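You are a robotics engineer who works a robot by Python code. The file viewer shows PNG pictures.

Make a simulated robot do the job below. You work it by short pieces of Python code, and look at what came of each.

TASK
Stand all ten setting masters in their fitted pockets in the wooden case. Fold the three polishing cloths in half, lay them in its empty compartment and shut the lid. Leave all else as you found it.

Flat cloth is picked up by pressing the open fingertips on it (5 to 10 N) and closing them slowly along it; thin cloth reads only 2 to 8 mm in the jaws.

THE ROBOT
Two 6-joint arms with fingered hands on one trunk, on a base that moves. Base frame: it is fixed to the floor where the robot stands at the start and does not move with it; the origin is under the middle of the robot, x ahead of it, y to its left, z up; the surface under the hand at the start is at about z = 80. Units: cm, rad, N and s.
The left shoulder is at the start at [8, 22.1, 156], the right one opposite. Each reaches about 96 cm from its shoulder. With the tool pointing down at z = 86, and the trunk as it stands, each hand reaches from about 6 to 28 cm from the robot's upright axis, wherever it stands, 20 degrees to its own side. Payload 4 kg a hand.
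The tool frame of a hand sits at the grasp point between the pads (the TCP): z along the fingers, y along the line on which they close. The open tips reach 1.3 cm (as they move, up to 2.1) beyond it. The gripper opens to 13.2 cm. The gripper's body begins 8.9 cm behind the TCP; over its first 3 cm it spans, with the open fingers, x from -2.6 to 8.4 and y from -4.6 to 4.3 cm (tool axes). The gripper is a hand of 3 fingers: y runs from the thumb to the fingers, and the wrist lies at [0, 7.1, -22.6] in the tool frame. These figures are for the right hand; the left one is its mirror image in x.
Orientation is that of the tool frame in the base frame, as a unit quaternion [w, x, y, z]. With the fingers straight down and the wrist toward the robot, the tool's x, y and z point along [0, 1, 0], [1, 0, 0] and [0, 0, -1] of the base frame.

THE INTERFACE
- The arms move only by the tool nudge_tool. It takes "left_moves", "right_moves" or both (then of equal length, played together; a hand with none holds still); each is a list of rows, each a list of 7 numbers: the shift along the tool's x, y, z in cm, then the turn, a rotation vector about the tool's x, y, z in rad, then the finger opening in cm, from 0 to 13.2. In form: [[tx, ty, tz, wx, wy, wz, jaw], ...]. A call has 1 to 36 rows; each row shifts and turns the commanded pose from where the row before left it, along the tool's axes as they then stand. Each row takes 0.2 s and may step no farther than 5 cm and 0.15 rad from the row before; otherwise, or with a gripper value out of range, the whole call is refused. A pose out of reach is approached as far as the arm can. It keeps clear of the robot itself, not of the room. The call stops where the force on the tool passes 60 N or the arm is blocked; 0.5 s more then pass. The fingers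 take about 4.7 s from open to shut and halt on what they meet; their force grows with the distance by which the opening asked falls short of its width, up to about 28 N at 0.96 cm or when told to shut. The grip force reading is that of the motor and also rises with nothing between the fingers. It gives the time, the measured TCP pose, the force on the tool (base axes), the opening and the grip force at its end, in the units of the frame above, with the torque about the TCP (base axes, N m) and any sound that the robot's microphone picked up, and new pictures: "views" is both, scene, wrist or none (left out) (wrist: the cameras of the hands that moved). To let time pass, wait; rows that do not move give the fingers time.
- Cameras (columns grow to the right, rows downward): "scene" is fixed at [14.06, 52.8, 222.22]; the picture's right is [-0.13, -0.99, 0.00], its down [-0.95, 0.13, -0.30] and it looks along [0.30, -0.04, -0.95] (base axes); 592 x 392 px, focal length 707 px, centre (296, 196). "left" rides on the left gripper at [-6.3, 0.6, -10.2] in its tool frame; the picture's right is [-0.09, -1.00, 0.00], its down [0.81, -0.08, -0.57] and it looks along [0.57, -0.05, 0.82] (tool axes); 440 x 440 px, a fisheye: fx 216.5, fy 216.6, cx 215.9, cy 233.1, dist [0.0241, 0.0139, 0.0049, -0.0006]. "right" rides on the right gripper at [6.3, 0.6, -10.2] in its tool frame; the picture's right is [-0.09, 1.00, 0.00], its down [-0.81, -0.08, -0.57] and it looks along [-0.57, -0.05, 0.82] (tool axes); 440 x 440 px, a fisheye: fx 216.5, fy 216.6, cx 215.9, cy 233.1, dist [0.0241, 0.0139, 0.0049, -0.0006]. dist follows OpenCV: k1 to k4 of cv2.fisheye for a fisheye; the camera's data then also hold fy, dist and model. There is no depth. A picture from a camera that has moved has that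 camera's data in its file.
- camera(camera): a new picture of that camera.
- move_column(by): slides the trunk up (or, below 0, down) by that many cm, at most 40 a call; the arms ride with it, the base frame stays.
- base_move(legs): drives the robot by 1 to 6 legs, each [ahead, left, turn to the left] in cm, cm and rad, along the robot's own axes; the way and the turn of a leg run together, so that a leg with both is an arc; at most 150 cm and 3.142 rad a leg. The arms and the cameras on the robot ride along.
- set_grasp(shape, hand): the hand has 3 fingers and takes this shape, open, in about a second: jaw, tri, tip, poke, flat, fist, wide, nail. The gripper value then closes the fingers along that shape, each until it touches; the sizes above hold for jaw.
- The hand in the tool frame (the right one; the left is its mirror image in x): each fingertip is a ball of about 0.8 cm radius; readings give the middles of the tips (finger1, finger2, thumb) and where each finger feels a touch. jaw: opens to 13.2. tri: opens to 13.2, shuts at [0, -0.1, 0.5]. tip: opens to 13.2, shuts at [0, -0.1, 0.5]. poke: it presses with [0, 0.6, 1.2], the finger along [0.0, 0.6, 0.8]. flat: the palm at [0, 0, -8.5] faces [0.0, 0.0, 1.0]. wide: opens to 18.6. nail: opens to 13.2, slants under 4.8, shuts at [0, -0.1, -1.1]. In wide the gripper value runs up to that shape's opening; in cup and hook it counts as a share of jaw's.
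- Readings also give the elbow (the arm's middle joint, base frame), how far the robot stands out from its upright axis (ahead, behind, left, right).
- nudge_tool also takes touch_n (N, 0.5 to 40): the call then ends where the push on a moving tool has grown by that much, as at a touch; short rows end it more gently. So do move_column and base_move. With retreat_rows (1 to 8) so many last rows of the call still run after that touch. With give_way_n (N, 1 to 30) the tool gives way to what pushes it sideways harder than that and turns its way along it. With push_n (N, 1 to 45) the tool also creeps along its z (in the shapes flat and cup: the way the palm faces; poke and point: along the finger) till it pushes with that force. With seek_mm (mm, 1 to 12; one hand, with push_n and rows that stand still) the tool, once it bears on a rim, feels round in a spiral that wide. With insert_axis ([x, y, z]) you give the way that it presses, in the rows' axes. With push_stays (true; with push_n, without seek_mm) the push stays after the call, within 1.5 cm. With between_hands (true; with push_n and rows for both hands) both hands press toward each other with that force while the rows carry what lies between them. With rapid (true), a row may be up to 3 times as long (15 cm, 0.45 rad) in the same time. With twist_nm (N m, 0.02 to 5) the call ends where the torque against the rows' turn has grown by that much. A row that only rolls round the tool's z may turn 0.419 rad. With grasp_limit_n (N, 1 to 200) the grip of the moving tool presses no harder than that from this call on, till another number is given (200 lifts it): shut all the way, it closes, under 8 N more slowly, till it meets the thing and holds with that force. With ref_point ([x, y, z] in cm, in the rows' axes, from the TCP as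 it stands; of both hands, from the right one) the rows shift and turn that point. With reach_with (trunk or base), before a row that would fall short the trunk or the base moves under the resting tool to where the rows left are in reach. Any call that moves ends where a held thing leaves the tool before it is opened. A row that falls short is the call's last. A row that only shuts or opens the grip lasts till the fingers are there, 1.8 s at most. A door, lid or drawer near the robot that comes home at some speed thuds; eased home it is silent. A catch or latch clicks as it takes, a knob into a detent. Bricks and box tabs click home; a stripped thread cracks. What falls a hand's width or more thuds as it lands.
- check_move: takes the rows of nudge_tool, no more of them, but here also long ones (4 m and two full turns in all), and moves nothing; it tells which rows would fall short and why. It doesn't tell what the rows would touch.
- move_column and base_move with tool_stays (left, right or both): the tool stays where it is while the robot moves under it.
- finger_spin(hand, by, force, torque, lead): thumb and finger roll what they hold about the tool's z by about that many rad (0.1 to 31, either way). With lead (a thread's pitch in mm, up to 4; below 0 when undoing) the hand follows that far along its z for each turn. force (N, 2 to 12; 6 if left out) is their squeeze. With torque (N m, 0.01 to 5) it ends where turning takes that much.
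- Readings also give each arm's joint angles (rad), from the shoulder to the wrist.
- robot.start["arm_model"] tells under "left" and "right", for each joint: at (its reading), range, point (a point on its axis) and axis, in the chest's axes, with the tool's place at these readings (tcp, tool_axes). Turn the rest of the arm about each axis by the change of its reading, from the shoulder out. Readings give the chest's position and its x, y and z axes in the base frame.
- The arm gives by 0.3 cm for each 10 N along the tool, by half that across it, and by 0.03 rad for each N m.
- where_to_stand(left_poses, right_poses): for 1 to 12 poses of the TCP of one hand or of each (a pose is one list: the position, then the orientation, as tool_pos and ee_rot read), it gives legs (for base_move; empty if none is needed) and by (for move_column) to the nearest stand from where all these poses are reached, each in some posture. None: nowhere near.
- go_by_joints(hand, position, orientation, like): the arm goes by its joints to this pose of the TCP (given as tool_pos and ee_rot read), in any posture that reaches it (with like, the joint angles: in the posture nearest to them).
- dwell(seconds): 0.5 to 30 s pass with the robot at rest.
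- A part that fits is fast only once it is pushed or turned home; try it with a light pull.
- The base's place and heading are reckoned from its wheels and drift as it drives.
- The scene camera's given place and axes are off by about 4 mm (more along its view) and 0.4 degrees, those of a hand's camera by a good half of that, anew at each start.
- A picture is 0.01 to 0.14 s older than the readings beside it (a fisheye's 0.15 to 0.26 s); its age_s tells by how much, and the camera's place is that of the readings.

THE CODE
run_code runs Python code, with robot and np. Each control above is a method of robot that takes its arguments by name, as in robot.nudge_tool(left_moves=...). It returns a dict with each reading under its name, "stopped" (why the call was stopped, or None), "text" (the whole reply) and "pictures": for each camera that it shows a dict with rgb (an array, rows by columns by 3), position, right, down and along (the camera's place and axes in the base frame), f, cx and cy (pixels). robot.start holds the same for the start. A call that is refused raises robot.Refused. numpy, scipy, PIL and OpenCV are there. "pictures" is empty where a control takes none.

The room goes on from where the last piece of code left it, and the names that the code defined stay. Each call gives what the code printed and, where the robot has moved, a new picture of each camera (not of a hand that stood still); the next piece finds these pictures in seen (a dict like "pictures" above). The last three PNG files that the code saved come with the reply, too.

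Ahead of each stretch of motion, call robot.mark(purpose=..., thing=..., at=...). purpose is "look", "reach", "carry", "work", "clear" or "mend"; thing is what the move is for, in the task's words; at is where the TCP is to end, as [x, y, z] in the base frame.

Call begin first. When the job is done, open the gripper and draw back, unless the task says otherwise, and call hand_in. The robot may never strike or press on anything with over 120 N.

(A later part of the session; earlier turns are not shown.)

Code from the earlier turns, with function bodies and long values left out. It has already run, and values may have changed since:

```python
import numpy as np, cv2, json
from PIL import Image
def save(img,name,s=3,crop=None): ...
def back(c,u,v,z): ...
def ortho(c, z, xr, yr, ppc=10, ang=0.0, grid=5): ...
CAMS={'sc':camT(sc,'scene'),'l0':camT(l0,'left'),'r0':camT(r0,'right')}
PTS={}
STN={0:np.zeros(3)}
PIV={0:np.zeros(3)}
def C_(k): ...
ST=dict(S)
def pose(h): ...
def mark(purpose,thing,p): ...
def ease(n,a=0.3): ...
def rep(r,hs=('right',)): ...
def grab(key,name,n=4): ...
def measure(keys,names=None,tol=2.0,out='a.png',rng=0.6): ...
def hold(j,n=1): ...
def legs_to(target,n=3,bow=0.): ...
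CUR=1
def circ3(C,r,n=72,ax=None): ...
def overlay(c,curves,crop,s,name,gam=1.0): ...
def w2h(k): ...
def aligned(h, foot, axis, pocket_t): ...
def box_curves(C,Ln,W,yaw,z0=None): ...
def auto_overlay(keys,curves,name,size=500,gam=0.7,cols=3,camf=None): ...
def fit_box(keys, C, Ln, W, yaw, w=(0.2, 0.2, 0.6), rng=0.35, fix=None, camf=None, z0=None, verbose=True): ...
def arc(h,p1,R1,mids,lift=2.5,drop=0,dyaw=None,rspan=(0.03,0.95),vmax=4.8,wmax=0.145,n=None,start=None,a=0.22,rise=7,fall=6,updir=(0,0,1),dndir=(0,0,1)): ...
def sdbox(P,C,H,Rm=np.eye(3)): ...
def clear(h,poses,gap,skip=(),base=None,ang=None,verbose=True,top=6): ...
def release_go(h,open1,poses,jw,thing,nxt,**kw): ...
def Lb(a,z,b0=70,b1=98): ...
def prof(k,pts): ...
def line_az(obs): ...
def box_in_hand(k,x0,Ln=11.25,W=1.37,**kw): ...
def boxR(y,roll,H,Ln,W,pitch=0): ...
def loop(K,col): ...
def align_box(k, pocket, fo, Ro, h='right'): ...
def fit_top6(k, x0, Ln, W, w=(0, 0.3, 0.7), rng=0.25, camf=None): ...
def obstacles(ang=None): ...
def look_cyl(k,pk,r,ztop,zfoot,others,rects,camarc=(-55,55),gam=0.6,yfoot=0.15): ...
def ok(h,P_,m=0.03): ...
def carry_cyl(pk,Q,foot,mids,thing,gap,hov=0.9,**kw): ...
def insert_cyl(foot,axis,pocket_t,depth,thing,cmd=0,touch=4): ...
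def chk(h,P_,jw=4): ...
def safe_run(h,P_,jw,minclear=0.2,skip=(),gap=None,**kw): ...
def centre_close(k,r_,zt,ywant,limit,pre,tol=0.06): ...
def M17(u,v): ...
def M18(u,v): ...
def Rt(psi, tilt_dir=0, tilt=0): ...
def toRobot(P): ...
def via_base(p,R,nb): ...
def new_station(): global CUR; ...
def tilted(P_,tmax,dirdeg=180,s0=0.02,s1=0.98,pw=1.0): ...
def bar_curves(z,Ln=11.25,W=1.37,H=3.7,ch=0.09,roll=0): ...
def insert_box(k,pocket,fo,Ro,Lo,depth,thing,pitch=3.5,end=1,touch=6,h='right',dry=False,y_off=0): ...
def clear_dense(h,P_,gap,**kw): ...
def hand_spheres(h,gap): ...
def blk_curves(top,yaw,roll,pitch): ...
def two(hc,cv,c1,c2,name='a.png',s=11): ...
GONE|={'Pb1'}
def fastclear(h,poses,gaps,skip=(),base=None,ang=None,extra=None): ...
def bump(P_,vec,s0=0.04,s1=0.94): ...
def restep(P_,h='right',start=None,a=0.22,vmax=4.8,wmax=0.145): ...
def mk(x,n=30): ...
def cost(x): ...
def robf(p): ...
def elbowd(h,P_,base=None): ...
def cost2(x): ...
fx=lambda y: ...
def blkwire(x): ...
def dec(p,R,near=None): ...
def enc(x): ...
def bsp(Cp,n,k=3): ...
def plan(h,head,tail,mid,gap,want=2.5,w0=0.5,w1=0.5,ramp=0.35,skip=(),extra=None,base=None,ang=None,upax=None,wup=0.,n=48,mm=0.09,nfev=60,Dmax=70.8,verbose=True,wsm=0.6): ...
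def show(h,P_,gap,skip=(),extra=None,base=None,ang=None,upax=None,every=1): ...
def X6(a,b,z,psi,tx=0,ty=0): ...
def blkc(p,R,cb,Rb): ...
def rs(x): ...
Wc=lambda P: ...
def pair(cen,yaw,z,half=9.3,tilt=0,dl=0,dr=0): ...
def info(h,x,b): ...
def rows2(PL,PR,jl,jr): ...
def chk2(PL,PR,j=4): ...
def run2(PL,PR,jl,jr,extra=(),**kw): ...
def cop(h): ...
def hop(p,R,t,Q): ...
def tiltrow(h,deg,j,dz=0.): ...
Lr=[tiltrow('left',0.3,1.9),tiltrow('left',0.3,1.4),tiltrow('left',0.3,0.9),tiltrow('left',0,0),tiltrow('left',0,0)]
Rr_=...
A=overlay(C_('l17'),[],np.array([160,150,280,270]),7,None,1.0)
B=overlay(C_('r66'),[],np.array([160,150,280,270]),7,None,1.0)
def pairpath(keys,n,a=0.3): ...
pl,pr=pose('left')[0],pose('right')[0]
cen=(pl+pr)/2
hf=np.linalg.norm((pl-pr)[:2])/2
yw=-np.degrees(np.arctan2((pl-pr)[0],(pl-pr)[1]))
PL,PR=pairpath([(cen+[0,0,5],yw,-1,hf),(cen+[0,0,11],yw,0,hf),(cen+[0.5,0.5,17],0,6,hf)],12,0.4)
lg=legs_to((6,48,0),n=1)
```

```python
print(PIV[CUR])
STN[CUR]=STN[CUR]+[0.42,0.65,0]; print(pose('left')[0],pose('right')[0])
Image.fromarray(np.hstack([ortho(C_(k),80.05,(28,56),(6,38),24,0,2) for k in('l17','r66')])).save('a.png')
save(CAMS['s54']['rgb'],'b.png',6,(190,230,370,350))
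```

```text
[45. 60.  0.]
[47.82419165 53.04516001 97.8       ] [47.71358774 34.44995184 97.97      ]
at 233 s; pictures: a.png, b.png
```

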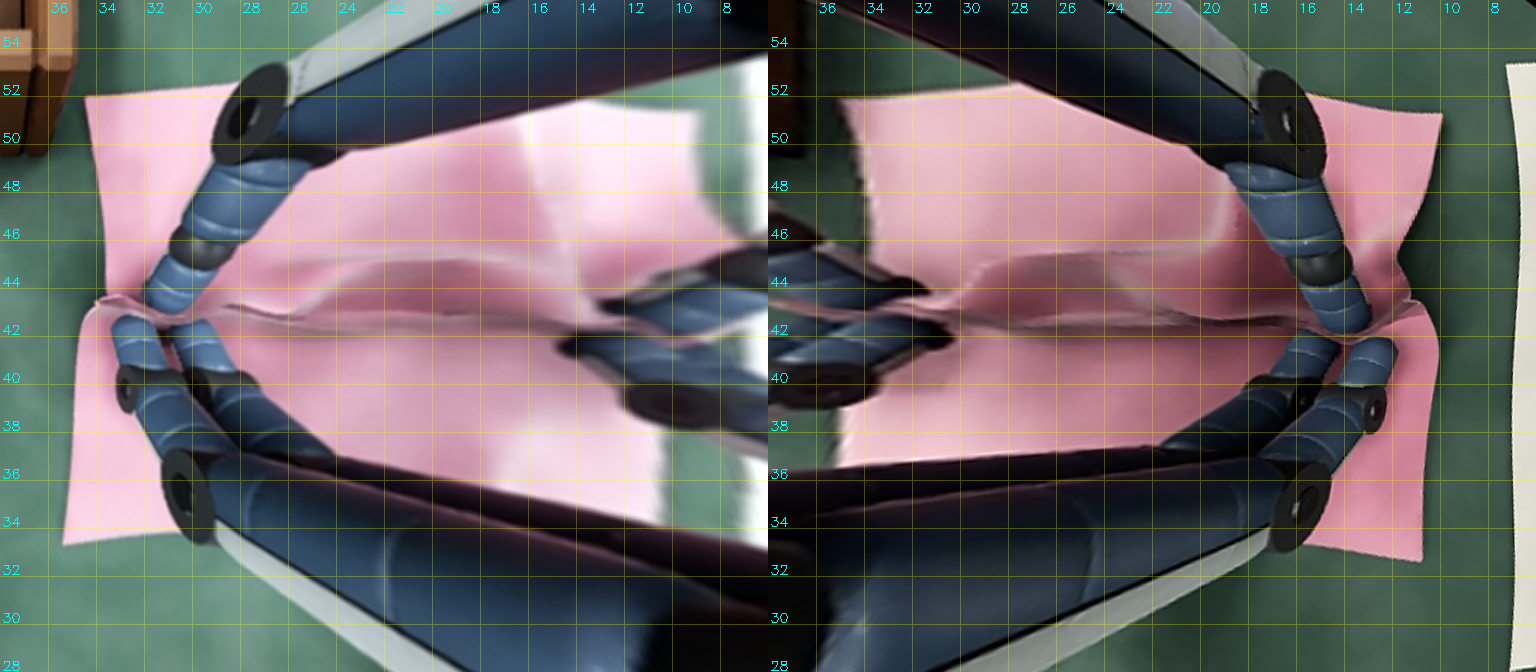

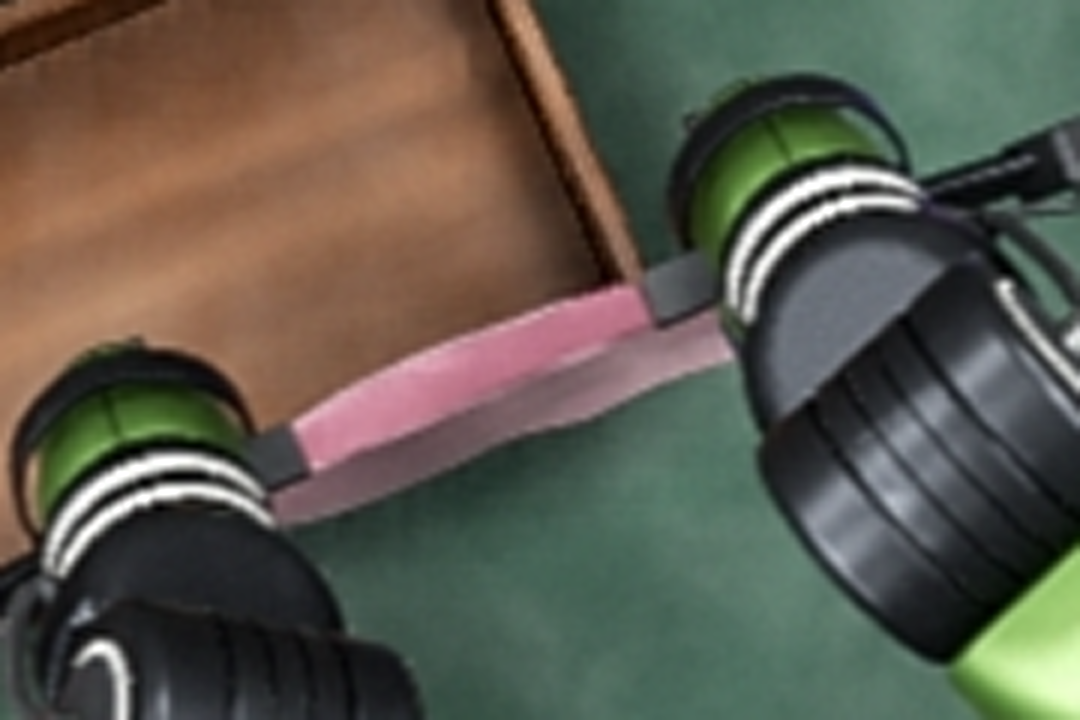

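```python
pl,pr=pose('left')[0],pose('right')[0]; cen=(pl+pr)/2; hf=np.linalg.norm((pl-pr)[:2])/2; print(cen,hf)
BC=51.95
PL,PR=pairpath([(np.array([53,49,98.3]),0,8,hf),(np.array([61,BC,98.5]),0,12,hf),(np.array([64.6,BC,97]),0,14,hf),(np.array([64.9,BC,93.2]),0,14,hf)],14,0.45)
show('left',PL,0.8,every=3); show('right',PR,0.8,every=3); t=chk2(PL,PR); print(t[:200])
for a_,z_,t_,g_ in ((56.2,84.7,14,0.5),(56.2,84.7,14,2.4),(56.2,84.7,20,2.4),(56.6,84.5,14,2.4),(56.2,85.2,20,2.4),(56.2,84.7,8,2.4)):
    L_,R_=pair((a_,BC),0,z_,half=hf,tilt=t_); print(a_,z_,t_,g_,clear('left',[L_],g_,verbose=False,top=2),clear('right',[R_],g_,verbose=False,top=2))
if t.startswith('every'):
    mark('carry','pink polishing cloth',PR[-1][0]); run2(PL,PR,0,0)
    grab('r69','right'); grab('l20','left'); save(np.hstack([CAMS['l20']['rgb'],CAMS['r69']['rgb']]),'a.png',2)
```

```text
[47.7688897  43.74755592 97.885     ] 9.29776854949616
0 [48.2 53.4 97.8] psi 180 lean (-6,0) d 11.9 m 0.54 D 46.4 e 27.7 
3 [51.  56.  98.1] psi 180 lean (-7,0) d 11.9 m 0.43 D 46.9 e 27.0 
6 [56.8 59.5 98.3] psi 180 lean (-10,0) d 9.5 m 0.26 D 49.1 e 26.8 
9 [63.2 61.1 97.1] psi 180 lean (-13,0) d 3.5 m 0.19 D 53.5 e 28.5 
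12 [64.8 61.2 93.8] psi 180 lean (-14,0) d 3.2 m 0.23 D 57.0 e 29.4 
13 [64.9 61.2 93.2] psi 180 lean (-14,0) d 3.4 m 0.24 D 57.5 e 29.4 
0 [48.1 34.8 98. ] psi 180 lean (-6,-0) d 12.1 m 0.34 D 44.5 e 26.6 
3 [51.  37.4 98.2] psi 180 lean (-7,-0) d 12.0 m 0.39 D 46.4 e 26.8 
6 [56.8 40.9 98.3] psi 180 lean (-10,-0) d 9.6 m 0.45 D 50.6 e 27.4 
9 [63.2 42.5 97.1] psi 180 lean (-13,0) d 3.5 m 0.49 D 55.7 e 28.9 
12 [64.8 42.7 93.8] psi 180 lean (-14,0) d 3.2 m 0.56 D 59.0 e 29.7 
13 [64.9 42.7 93.2] psi 180 lean (-14,0) d 3.4 m 0.57 D 59.5 e 29.7 
every row is in reach / left fingertips at the last pose, as now bent (base frame): [[45.1, 76.2, 92.6], [45.6, 73.9, 92.6], [46.8, 75.5, 93.3]] / right fingertips at the last pose, as now bent (base 
56.2 84.7 14 0.5 [('front', (1.58, 0, 6)), ('div', (3.13, 0, 14))] [('front', (1.58, 0, 6)), ('wallR', (3.13, 0, 2))]
56.2 84.7 14 2.4 [('front', (1.21, 0, 5)), ('table', (3.01, 0, 0))] [('front', (1.21, 0, 5)), ('table', (3.01, 0, 0))]
56.2 84.7 20 2.4 [('front', (0.79, 0, 5)), ('table', (2.83, 0, 0))] [('front', (0.79, 0, 5)), ('table', (2.83, 0, 0))]
56.6 84.5 14 2.4 [('front', (1.37, 0, 5)), ('table', (2.81, 0, 0))] [('front', (1.37, 0, 5)), ('table', (2.81, 0, 0))]
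56.2 85.2 20 2.4 [('front', (1.15, 0, 5)), ('div', (3.14, 0, 14))] [('front', (1.15, 0, 5)), ('wallR', (3.14, 0, 2))]
56.2 84.7 8 2.4 [('front', (1.66, 0, 5)), ('div', (3.15, 0, 14))] [('front', (1.66, 0, 5)), ('wallR', (3.15, 0, 2))]
t 236.5 stopped: None
 left p [64.84 61.09 93.17] yaw 179.8 z-axis [ 0.243 -0.002 -0.97 ] F [ 0.6  0.3 -0.7] T [-0.12  0.05 -0.01] gap 0.95 grip 17.7
 right p [64.87 42.5  93.17] yaw 180.1 z-axis [ 0.24   0.003 -0.971] F [-1.   0.1 -0.4] T [ 0.07 -0.16  0.07] gap 0.55 grip 17.8 
 left_fingertips: [[-1.15, 0.88, 0.41], [1.19, 0.92, 0.43], [0.01, -0.73, 0.05]] | right_fingertips: [[1.22, 0.9, 0.37], [-1.21, 0.8, 0.37], [0.02, -0.5, 0.14]] | left joints allow a turn about the tool's z of: [0.0, -5.934] | right joints allow a turn about the tool's z of: [5.76, -0.175] | base [  6.833  47.321  -0.    155.97 ]
at 237 s; pictures: scene, right, left, a.png
```

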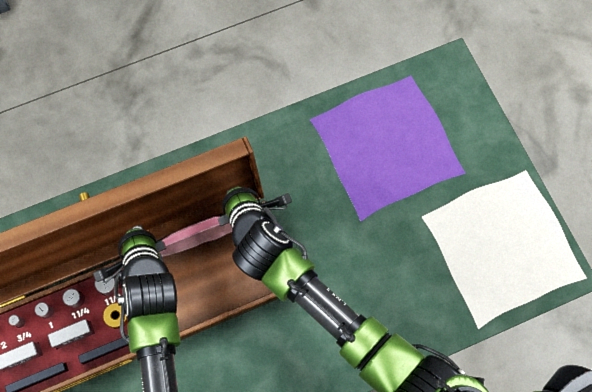

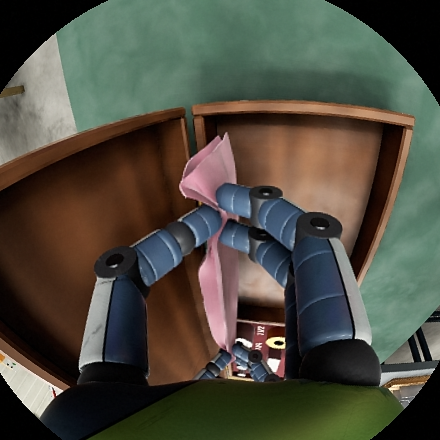

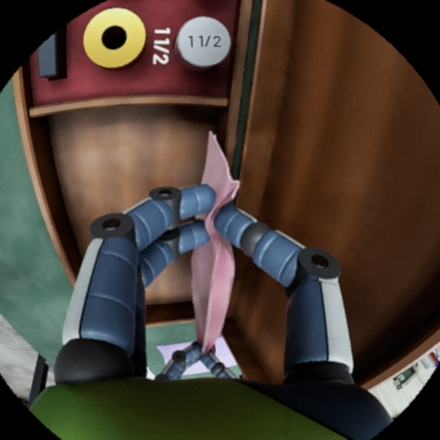

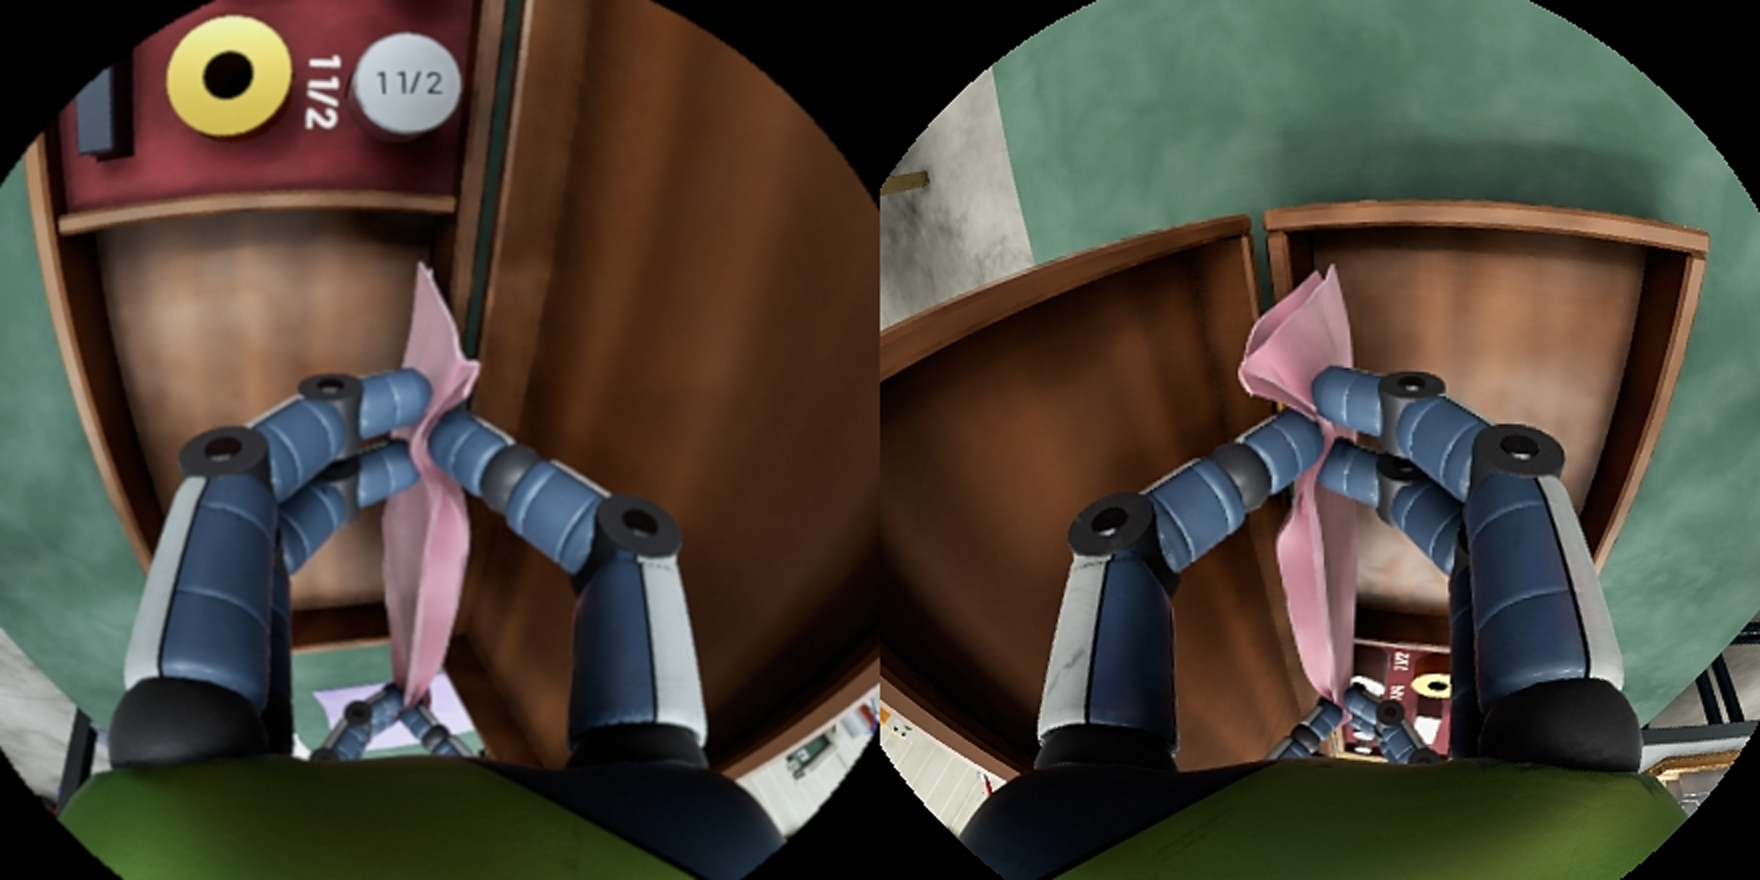

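```python
for k,uv in (('l20',(212,131)),('r69',(226,132)),('r69',(219,135))): print(k,back(C_(k),*uv,83.0).round(1))
PL,PR=pairpath([(np.array([63.6,BC,91.2]),0,15,hf),(np.array([60.2,BC,87.6]),0,17,hf),(np.array([56.3,BC,84.6]),0,18,hf)],12,0.3)
show('left',PL,0.8,every=3); t=chk2(PL,PR); print(t[:30])
if t.startswith('every'):
    mark('carry','pink polishing cloth',PR[-1][0]); run2(PL,PR,0,0)
    grab('r70','right'); grab('l21','left'); save(np.hstack([CAMS['l21']['rgb'],CAMS['r70']['rgb']]),'a.png',2)
    Image.fromarray(np.hstack([ortho(C_(k),81.3,(48,70),(35,69),22,0,2) for k in('l21','r70')])).save('b.png')
```

```text
l20 [66.7 64.4 83. ]
r69 [66.  39.4 83. ]
r69 [66.6 39.6 83. ]
0 [64.6 61.1 92.9] psi 180 lean (-14,0) d 3.8 m 0.24 D 57.5 e 29.3 
3 [62.8 61.2 90.6] psi 180 lean (-15,0) d 5.4 m 0.33 D 58.1 e 28.4 
6 [59.9 61.2 87.7] psi 180 lean (-17,0) d 3.8 m 0.49 D 58.7 e 27.4 
9 [57.1 61.2 85.3] psi 180 lean (-18,0) d 2.1 m 0.70 D 59.4 e 26.8 
11 [56.3 61.2 84.6] psi 180 lean (-18,0) d 1.1 m 0.77 D 59.6 e 26.6 
every row is in reach / left f
t 239.6 stopped: None
 left p [56.29 61.26 84.65] yaw 180.1 z-axis [ 0.307  0.005 -0.952] F [ 0.9 -0.1 -1. ] T [-0.05  0.08  0.03] gap 0.95 grip 17.6
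 right p [56.3  42.72 84.62] yaw 179.8 z-axis [ 0.313 -0.001 -0.95 ] F [-0.5  0.  -0.7] T [ 0.07 -0.12  0.07] gap 0.55 grip 17.5 
 left_fingertips: [[-1.15, 0.88, 0.41], [1.19, 0.92, 0.43], [0.01, -0.73, 0.05]] | right_fingertips: [[1.22, 0.9, 0.37], [-1.21, 0.8, 0.37], [0.02, -0.5, 0.14]] | left joints allow a turn about the tool's z of: [0.0, -5.76] | right joints allow a turn about the tool's z of: [5.585, -0.175] | base [  6.833  47.321  -0.    155.97 ]
at 240 s; pictures: scene, right, left, a.png, b.png
```

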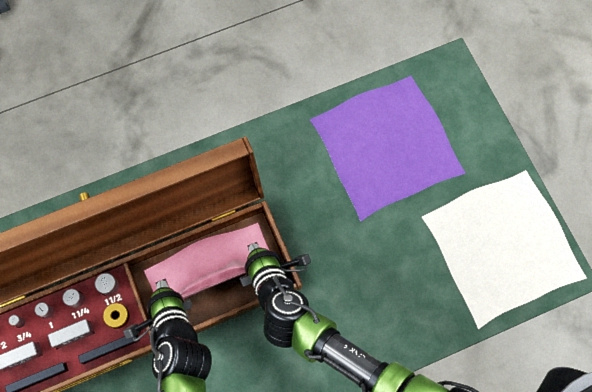

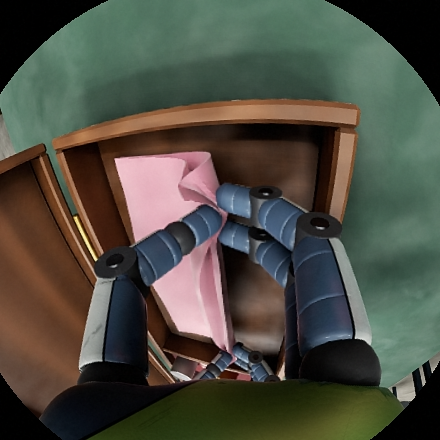

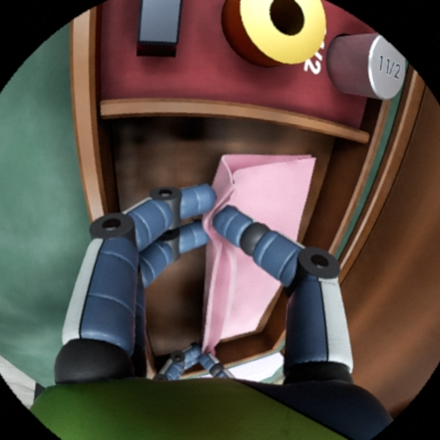

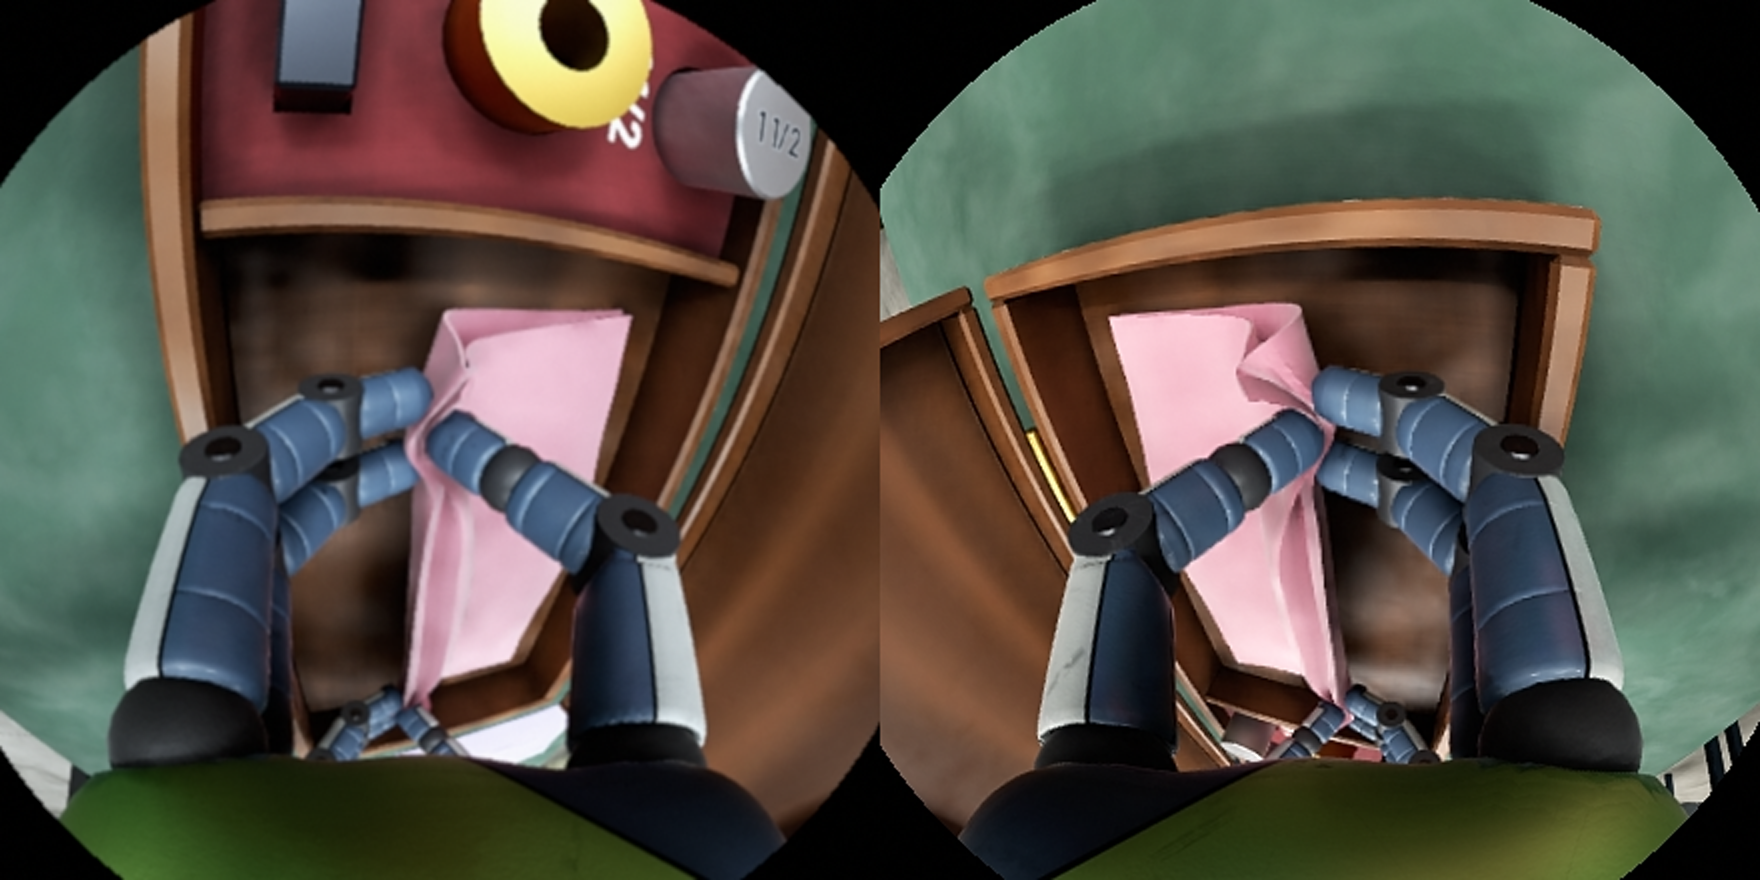

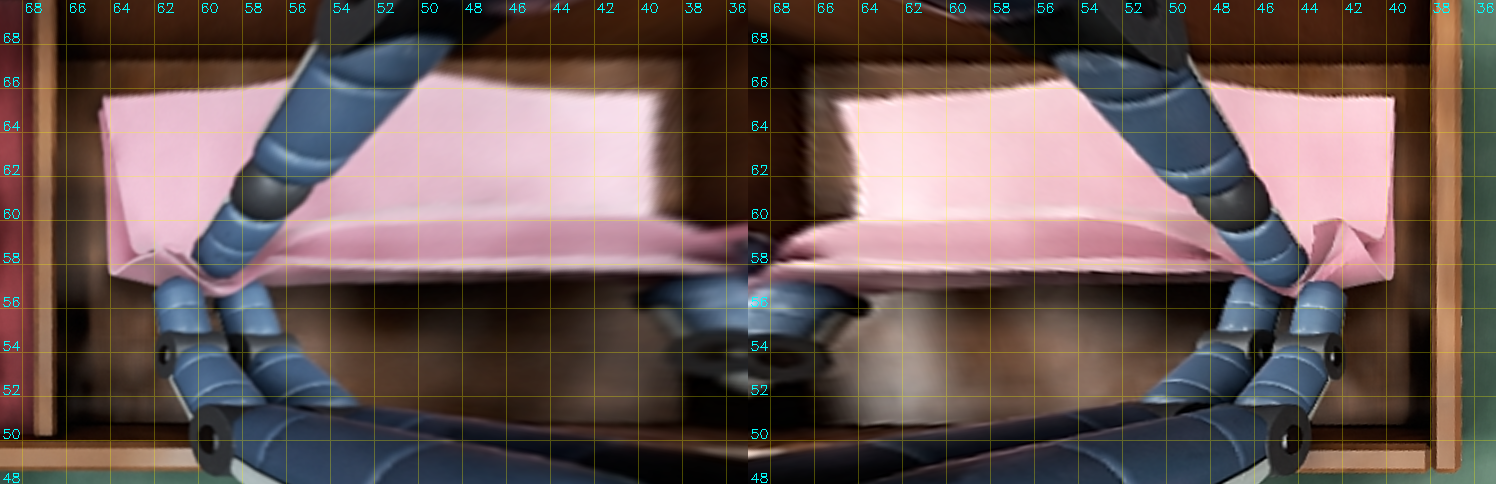

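```python
PL1,PR1=pairpath([(np.array([55.9,BC,84.2]),0,15,hf),(np.array([55.6,BC,83.9]),0,12,hf)],3,0.3)
for h,P in(('left',PL1),('right',PR1)): clear(h,P,2.4,top=2)
print(chk2(PL1,PR1)[:30])
mark('carry','pink polishing cloth',PR1[-1][0]); run2(PL1,PR1,0,0)
mark('clear','pink polishing cloth',PR1[-1][0])
rep(robot.nudge_tool(left_moves=hold(2.5,1),right_moves=hold(2.5,1),views='none'),('left','right'))
grab('r71','right'); grab('l22','left'); save(np.hstack([CAMS['l22']['rgb'],CAMS['r71']['rgb']]),'a.png',2)
```

```text
n 3 clear [('front', (0.36, 2, 5)), ('table', (2.28, 2, 0))] | margin (np.float64(0.53), np.float64(59.7), np.float64(0.11))
n 3 clear [('front', (0.36, 2, 5)), ('table', (2.28, 2, 0))] | margin (np.float64(0.94), np.float64(61.6), np.float64(0.1))
every row is in reach / left f
t 240.7 stopped: None
 left p [55.6  61.23 83.93] yaw 180.3 z-axis [ 0.212 -0.003 -0.977] F [ 0.7  0.  -0.7] T [-0.08  0.08  0.  ] gap 0.95 grip 18.2
 right p [55.61 42.66 83.94] yaw 180.3 z-axis [ 0.204  0.001 -0.979] F [-0.3 -0.  -0.1] T [ 0.1  -0.06  0.06] gap 0.55 grip 17.5 
 left_fingertips: [[-1.15, 0.88, 0.41], [1.19, 0.92, 0.43], [0.01, -0.73, 0.05]] | right_fingertips: [[1.22, 0.9, 0.37], [-1.21, 0.8, 0.37], [0.02, -0.5, 0.14]] | left joints allow a turn about the tool's z of: [0.0, -5.76] | right joints allow a turn about the tool's z of: [5.585, -0.175] | base [  6.833  47.321  -0.    155.97 ]
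t 242.1 stopped: None
 left p [55.67 61.22 83.95] yaw 180.1 z-axis [ 0.209 -0.005 -0.978] F [3.3 1.  0.6] T [-0.08  0.18  0.  ] gap 2.38 grip 0.1
 right p [55.67 42.65 83.93] yaw 180.3 z-axis [ 0.203  0.003 -0.979] F [ 1.4 -1.   0.5] T [ 0.11 -0.02  0.07] gap 2.62 grip 0.1 
 left_mean force: [1.39, 0.97, -0.16] | left_fingertips: [[-1.21, 2.04, 0.51], [1.26, 1.97, 0.51], [0.06, -2.24, 0.5]] | left_touch: [[-1.23, 4.79, -1.85], [1.06, 4.81, -1.83], -] | right_mean force: [0.31, -0.41, 0.13] | right_fingertips: [[1.24, 1.94, 0.49], [-1.15, 1.92, 0.5], [-0.03, -2.17, 0.36]] | right_touch: [[1.12, 4.84, -1.96], [-1.21, 4.77, -1.89], -] | left joints allow a turn about the tool's z of: [0.0, -5.76] | right joints allow a turn about the tool's z of: [5.585, -0.175] | base [  6.833  47.321  -0.    155.97 ]
at 242 s; pictures: scene, right, left, a.png
```

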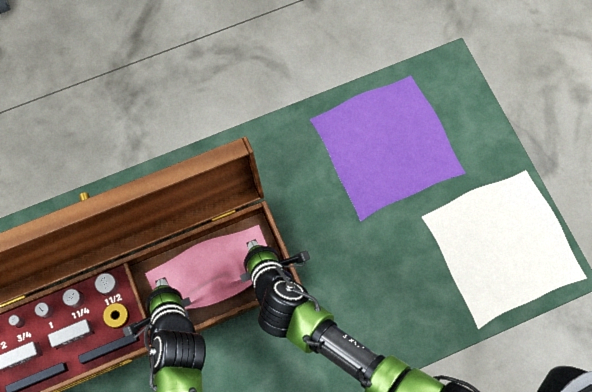

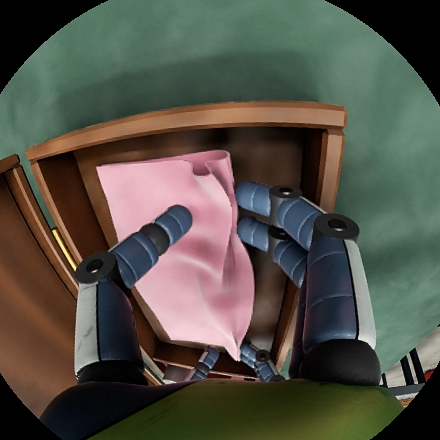

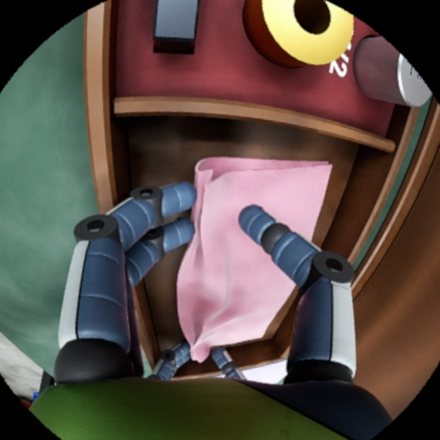

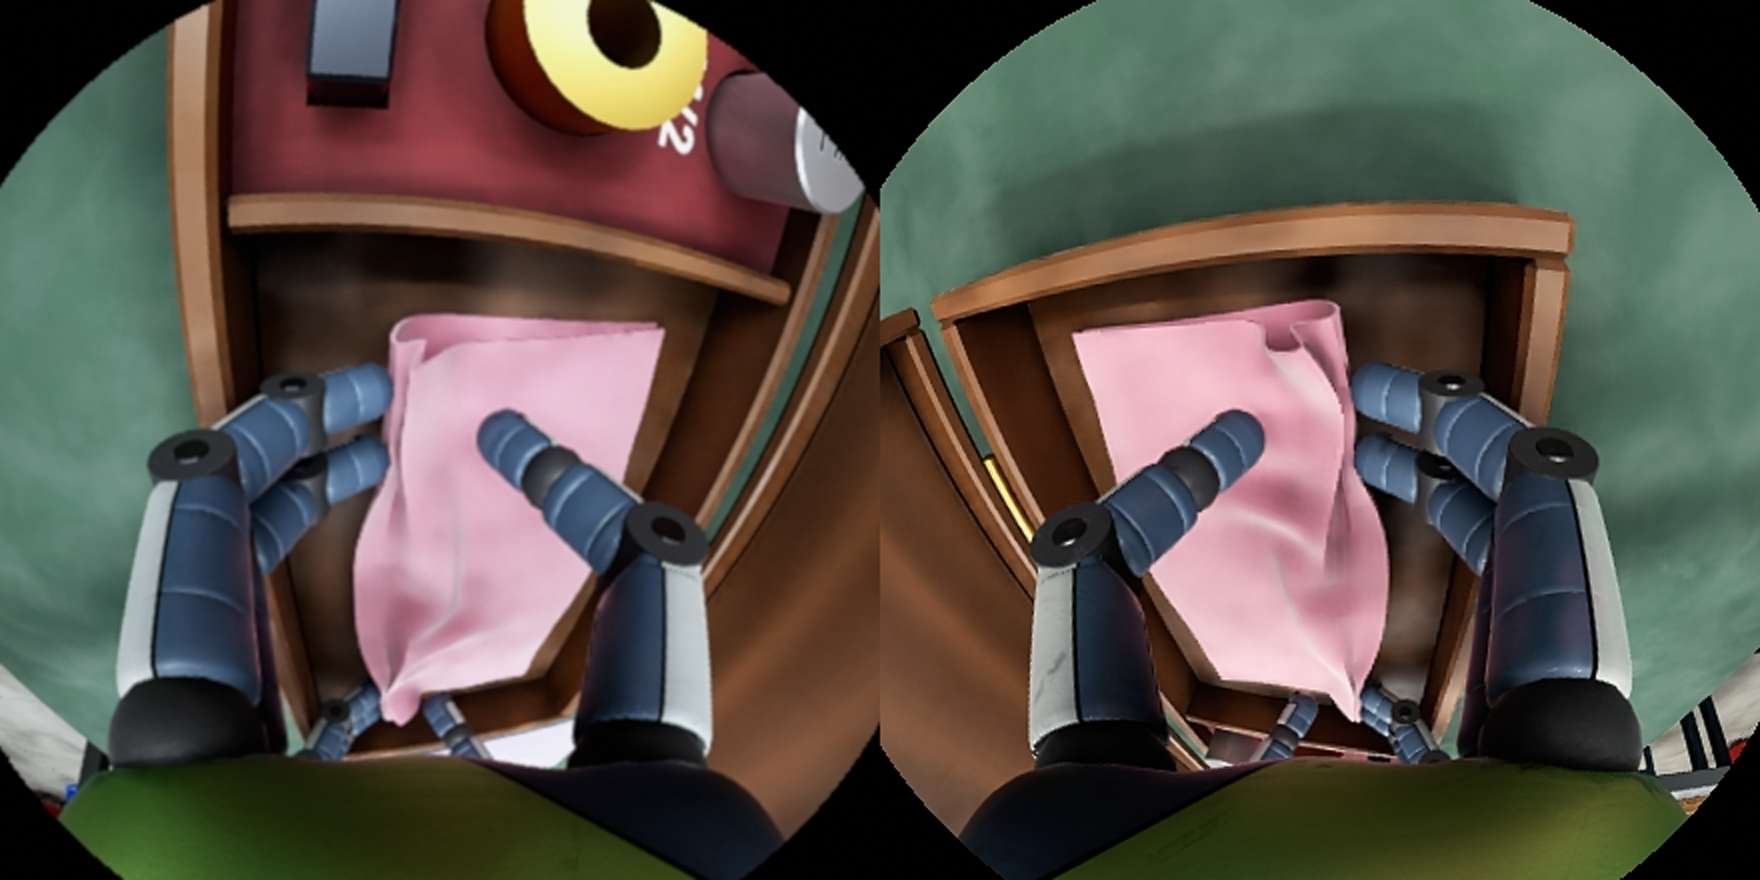

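```python
PL,PR=pairpath([(np.array([55.5,BC,85.6]),0,12,hf),(np.array([54.0,BC,88.5]),0,10,hf),(np.array([52,50,92.5]),0,5,9.4),(np.array([51,42.5,93]),0,0,9.4)],11,0.45)
show('left',PL,2.5,every=1); t=chk2(PL,PR); print(t[:30])
if t.startswith('every'):
    jw=np.r_[[2.5]*4,[5.0]*7]
    mark('clear','pink polishing cloth',PR[-1][0]); run2(PL,PR,jw,jw)
    grab('r72','right'); grab('l23','left'); grab('s55','scene'); save(np.hstack([CAMS['l23']['rgb'],CAMS['r72']['rgb']]),'a.png',2)
    Image.fromarray(np.hstack([ortho(C_(k),81.4,(48,70),(35,69),22,0,2) for k in('l23','s55')])).save('b.png')
```

```text
0 [55.6 61.2 84.5] psi 180 lean (-12,0) d 0.8 m 0.50 D 59.1 e 26.8 
1 [55.3 61.2 85.6] psi 180 lean (-12,0) d 1.4 m 0.46 D 58.1 e 26.6 
2 [54.8 61.1 86.9] psi 180 lean (-11,0) d 1.9 m 0.42 D 56.7 e 26.5 
3 [54.  60.9 88.5] psi 180 lean (-10,0) d 2.5 m 0.38 D 55.1 e 26.4 
4 [53.1 60.1 90.3] psi 180 lean (-8,0) d 4.0 m 0.36 D 53.3 e 26.4 
5 [52.3 58.5 91.6] psi 180 lean (-5,0) d 5.4 m 0.38 D 52.2 e 26.6 
6 [51.8 56.5 92.3] psi 180 lean (-3,0) d 6.2 m 0.42 D 52.0 e 26.9 
7 [51.4 54.8 92.7] psi 180 lean (-2,0) d 6.6 m 0.46 D 52.1 e 27.1 
8 [51.2 53.4 92.9] psi 180 lean (-1,0) d 6.8 m 0.48 D 52.4 e 27.2 
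9 [51.1 52.5 93. ] psi 180 lean (-0,0) d 6.9 m 0.50 D 52.6 e 27.3 
10 [51.  51.9 93. ] psi 180 lean (-0,-0) d 7.0 m 0.51 D 52.7 e 27.3 
every row is in reach / left f
t 244.8 stopped: None
 left p [50.94 51.84 92.9 ] yaw 180.2 z-axis [ 0.005  0.006 -1.   ] F [ 0.4  1.2 -0.9] T [-0.18  0.08 -0.01] gap 4.83 grip 0.0
 right p [50.89 33.07 92.98] yaw 179.9 z-axis [ 0.008 -0.001 -1.   ] F [ 0.2 -0.1  0.3] T [-0.01  0.05  0.  ] gap 5.03 grip 0.0 
 left_fingertips: [[-1.2, 3.31, 0.53], [1.15, 3.24, 0.65], [0.06, -3.38, 0.48]] | right_fingertips: [[1.14, 3.23, 0.51], [-1.17, 3.34, 0.5], [0.01, -3.4, 0.47]] | left joints allow a turn about the tool's z of: [0.349, -1.745] | right joints allow a turn about the tool's z of: [1.92, 0.0] | base [  6.833  47.321  -0.    155.97 ]
at 245 s; pictures: scene, right, left, a.png, b.png
```

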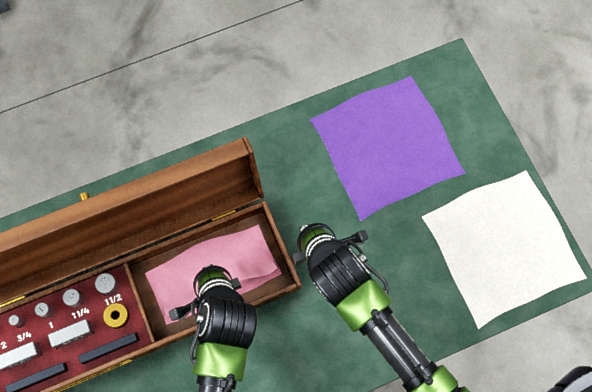

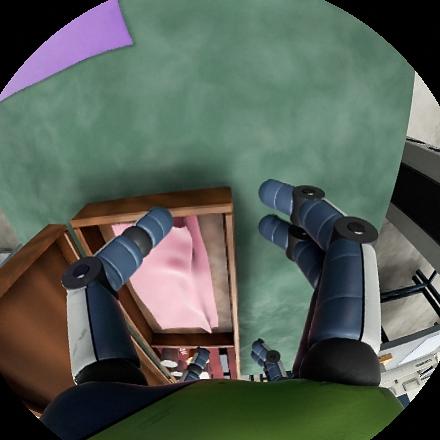

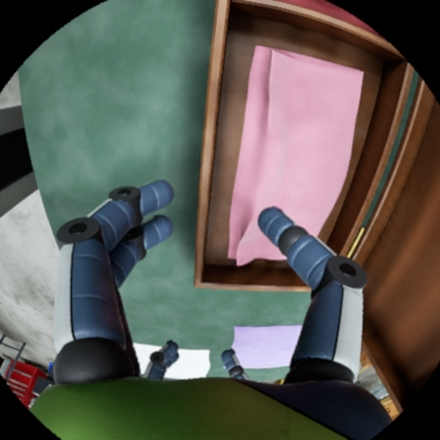

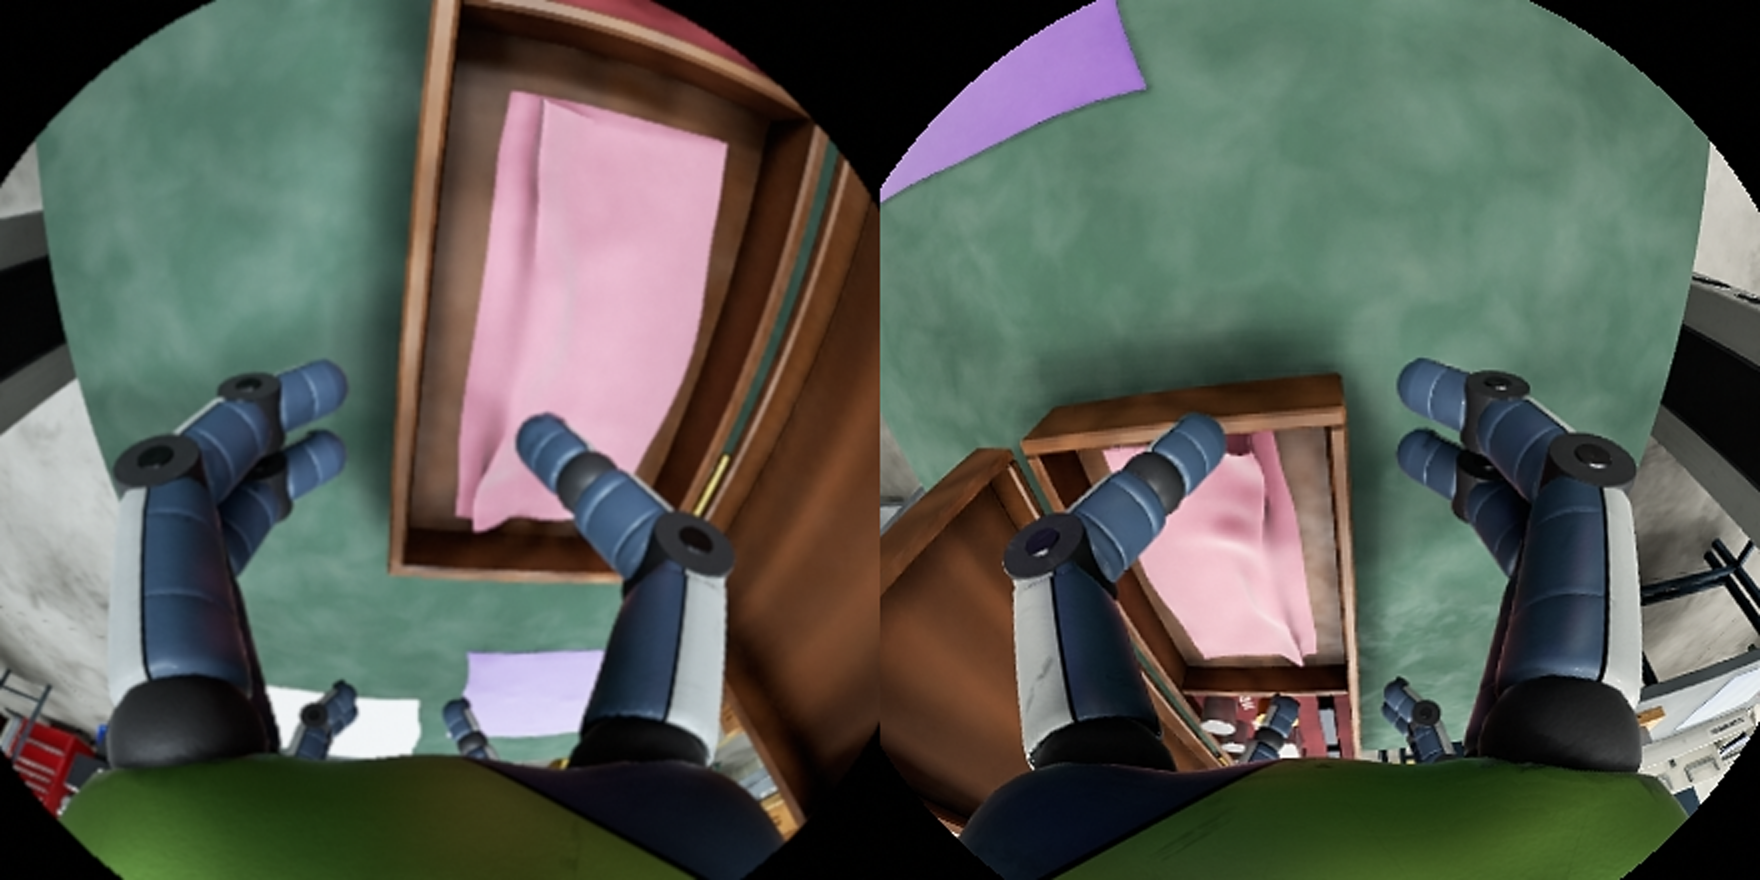

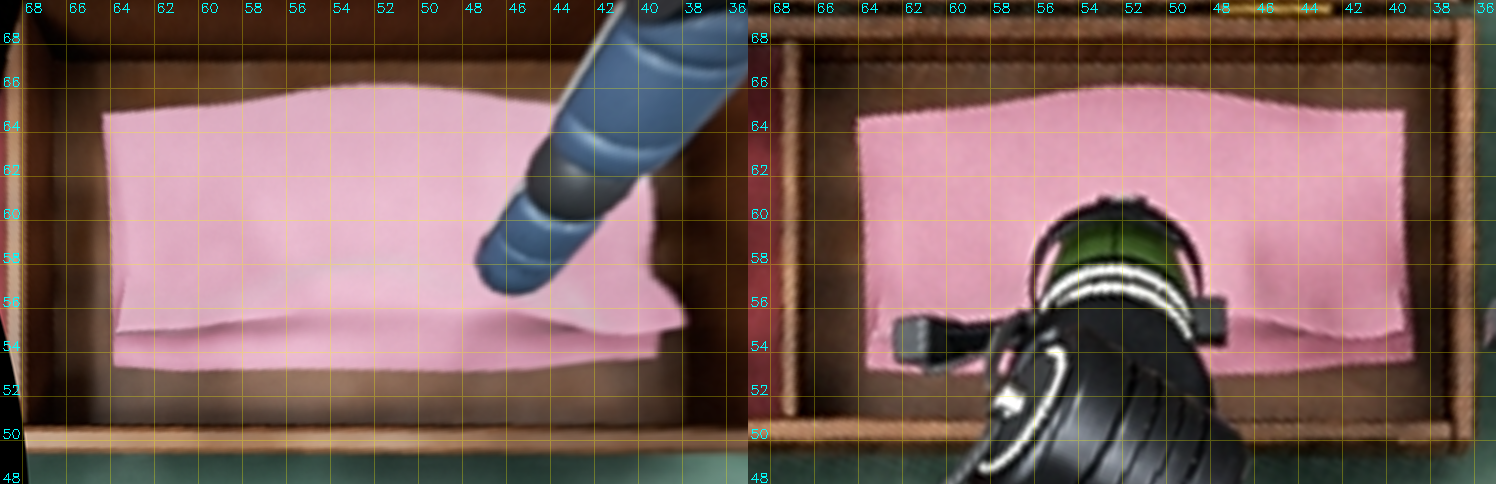

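```python
lg=legs_to((16,14.3,0),n=1); print(lg)
mark('reach','purple polishing cloth',[60,0,93])
r=rep(robot.base_move(legs=lg),('left','right')); new_station()
grab('s56','scene'); grab('r73','right'); grab('l24','left')
save(np.hstack([CAMS['l24']['rgb'],CAMS['r73']['rgb']]),'a.png',2)
cl_names=[k for k in PTS if k[:2] in('pu','wh')]
measure(['r73','l24'],cl_names,tol=14,out='b.png',rng=1.2)
```

```text
[[9.169619690747473, -33.02029583212087, 0.000143759015602912]]
t 248.0 stopped: None
 left p [59.8  18.03 92.91] yaw 180.2 z-axis [-0.002  0.003 -1.   ] F [ 0.5  0.6 -0.4] T [-0.08  0.08  0.02] gap 4.83 grip 0.0
 right p [59.66 -0.74 93.05] yaw 179.8 z-axis [ 0.006 -0.005 -1.   ] F [ 0.3  0.  -0.2] T [-0.01  0.05  0.  ] gap 5.03 grip 0.1 
 left_fingertips: [[-1.2, 3.31, 0.53], [1.15, 3.24, 0.65], [0.06, -3.38, 0.48]] | right_fingertips: [[1.14, 3.23, 0.51], [-1.17, 3.34, 0.5], [0.01, -3.4, 0.47]] | base [ 1.5132e+01  1.3701e+01 -5.0000e-03  1.5597e+02]
at 248 s; pictures: scene, right, left, a.png, b.png
```

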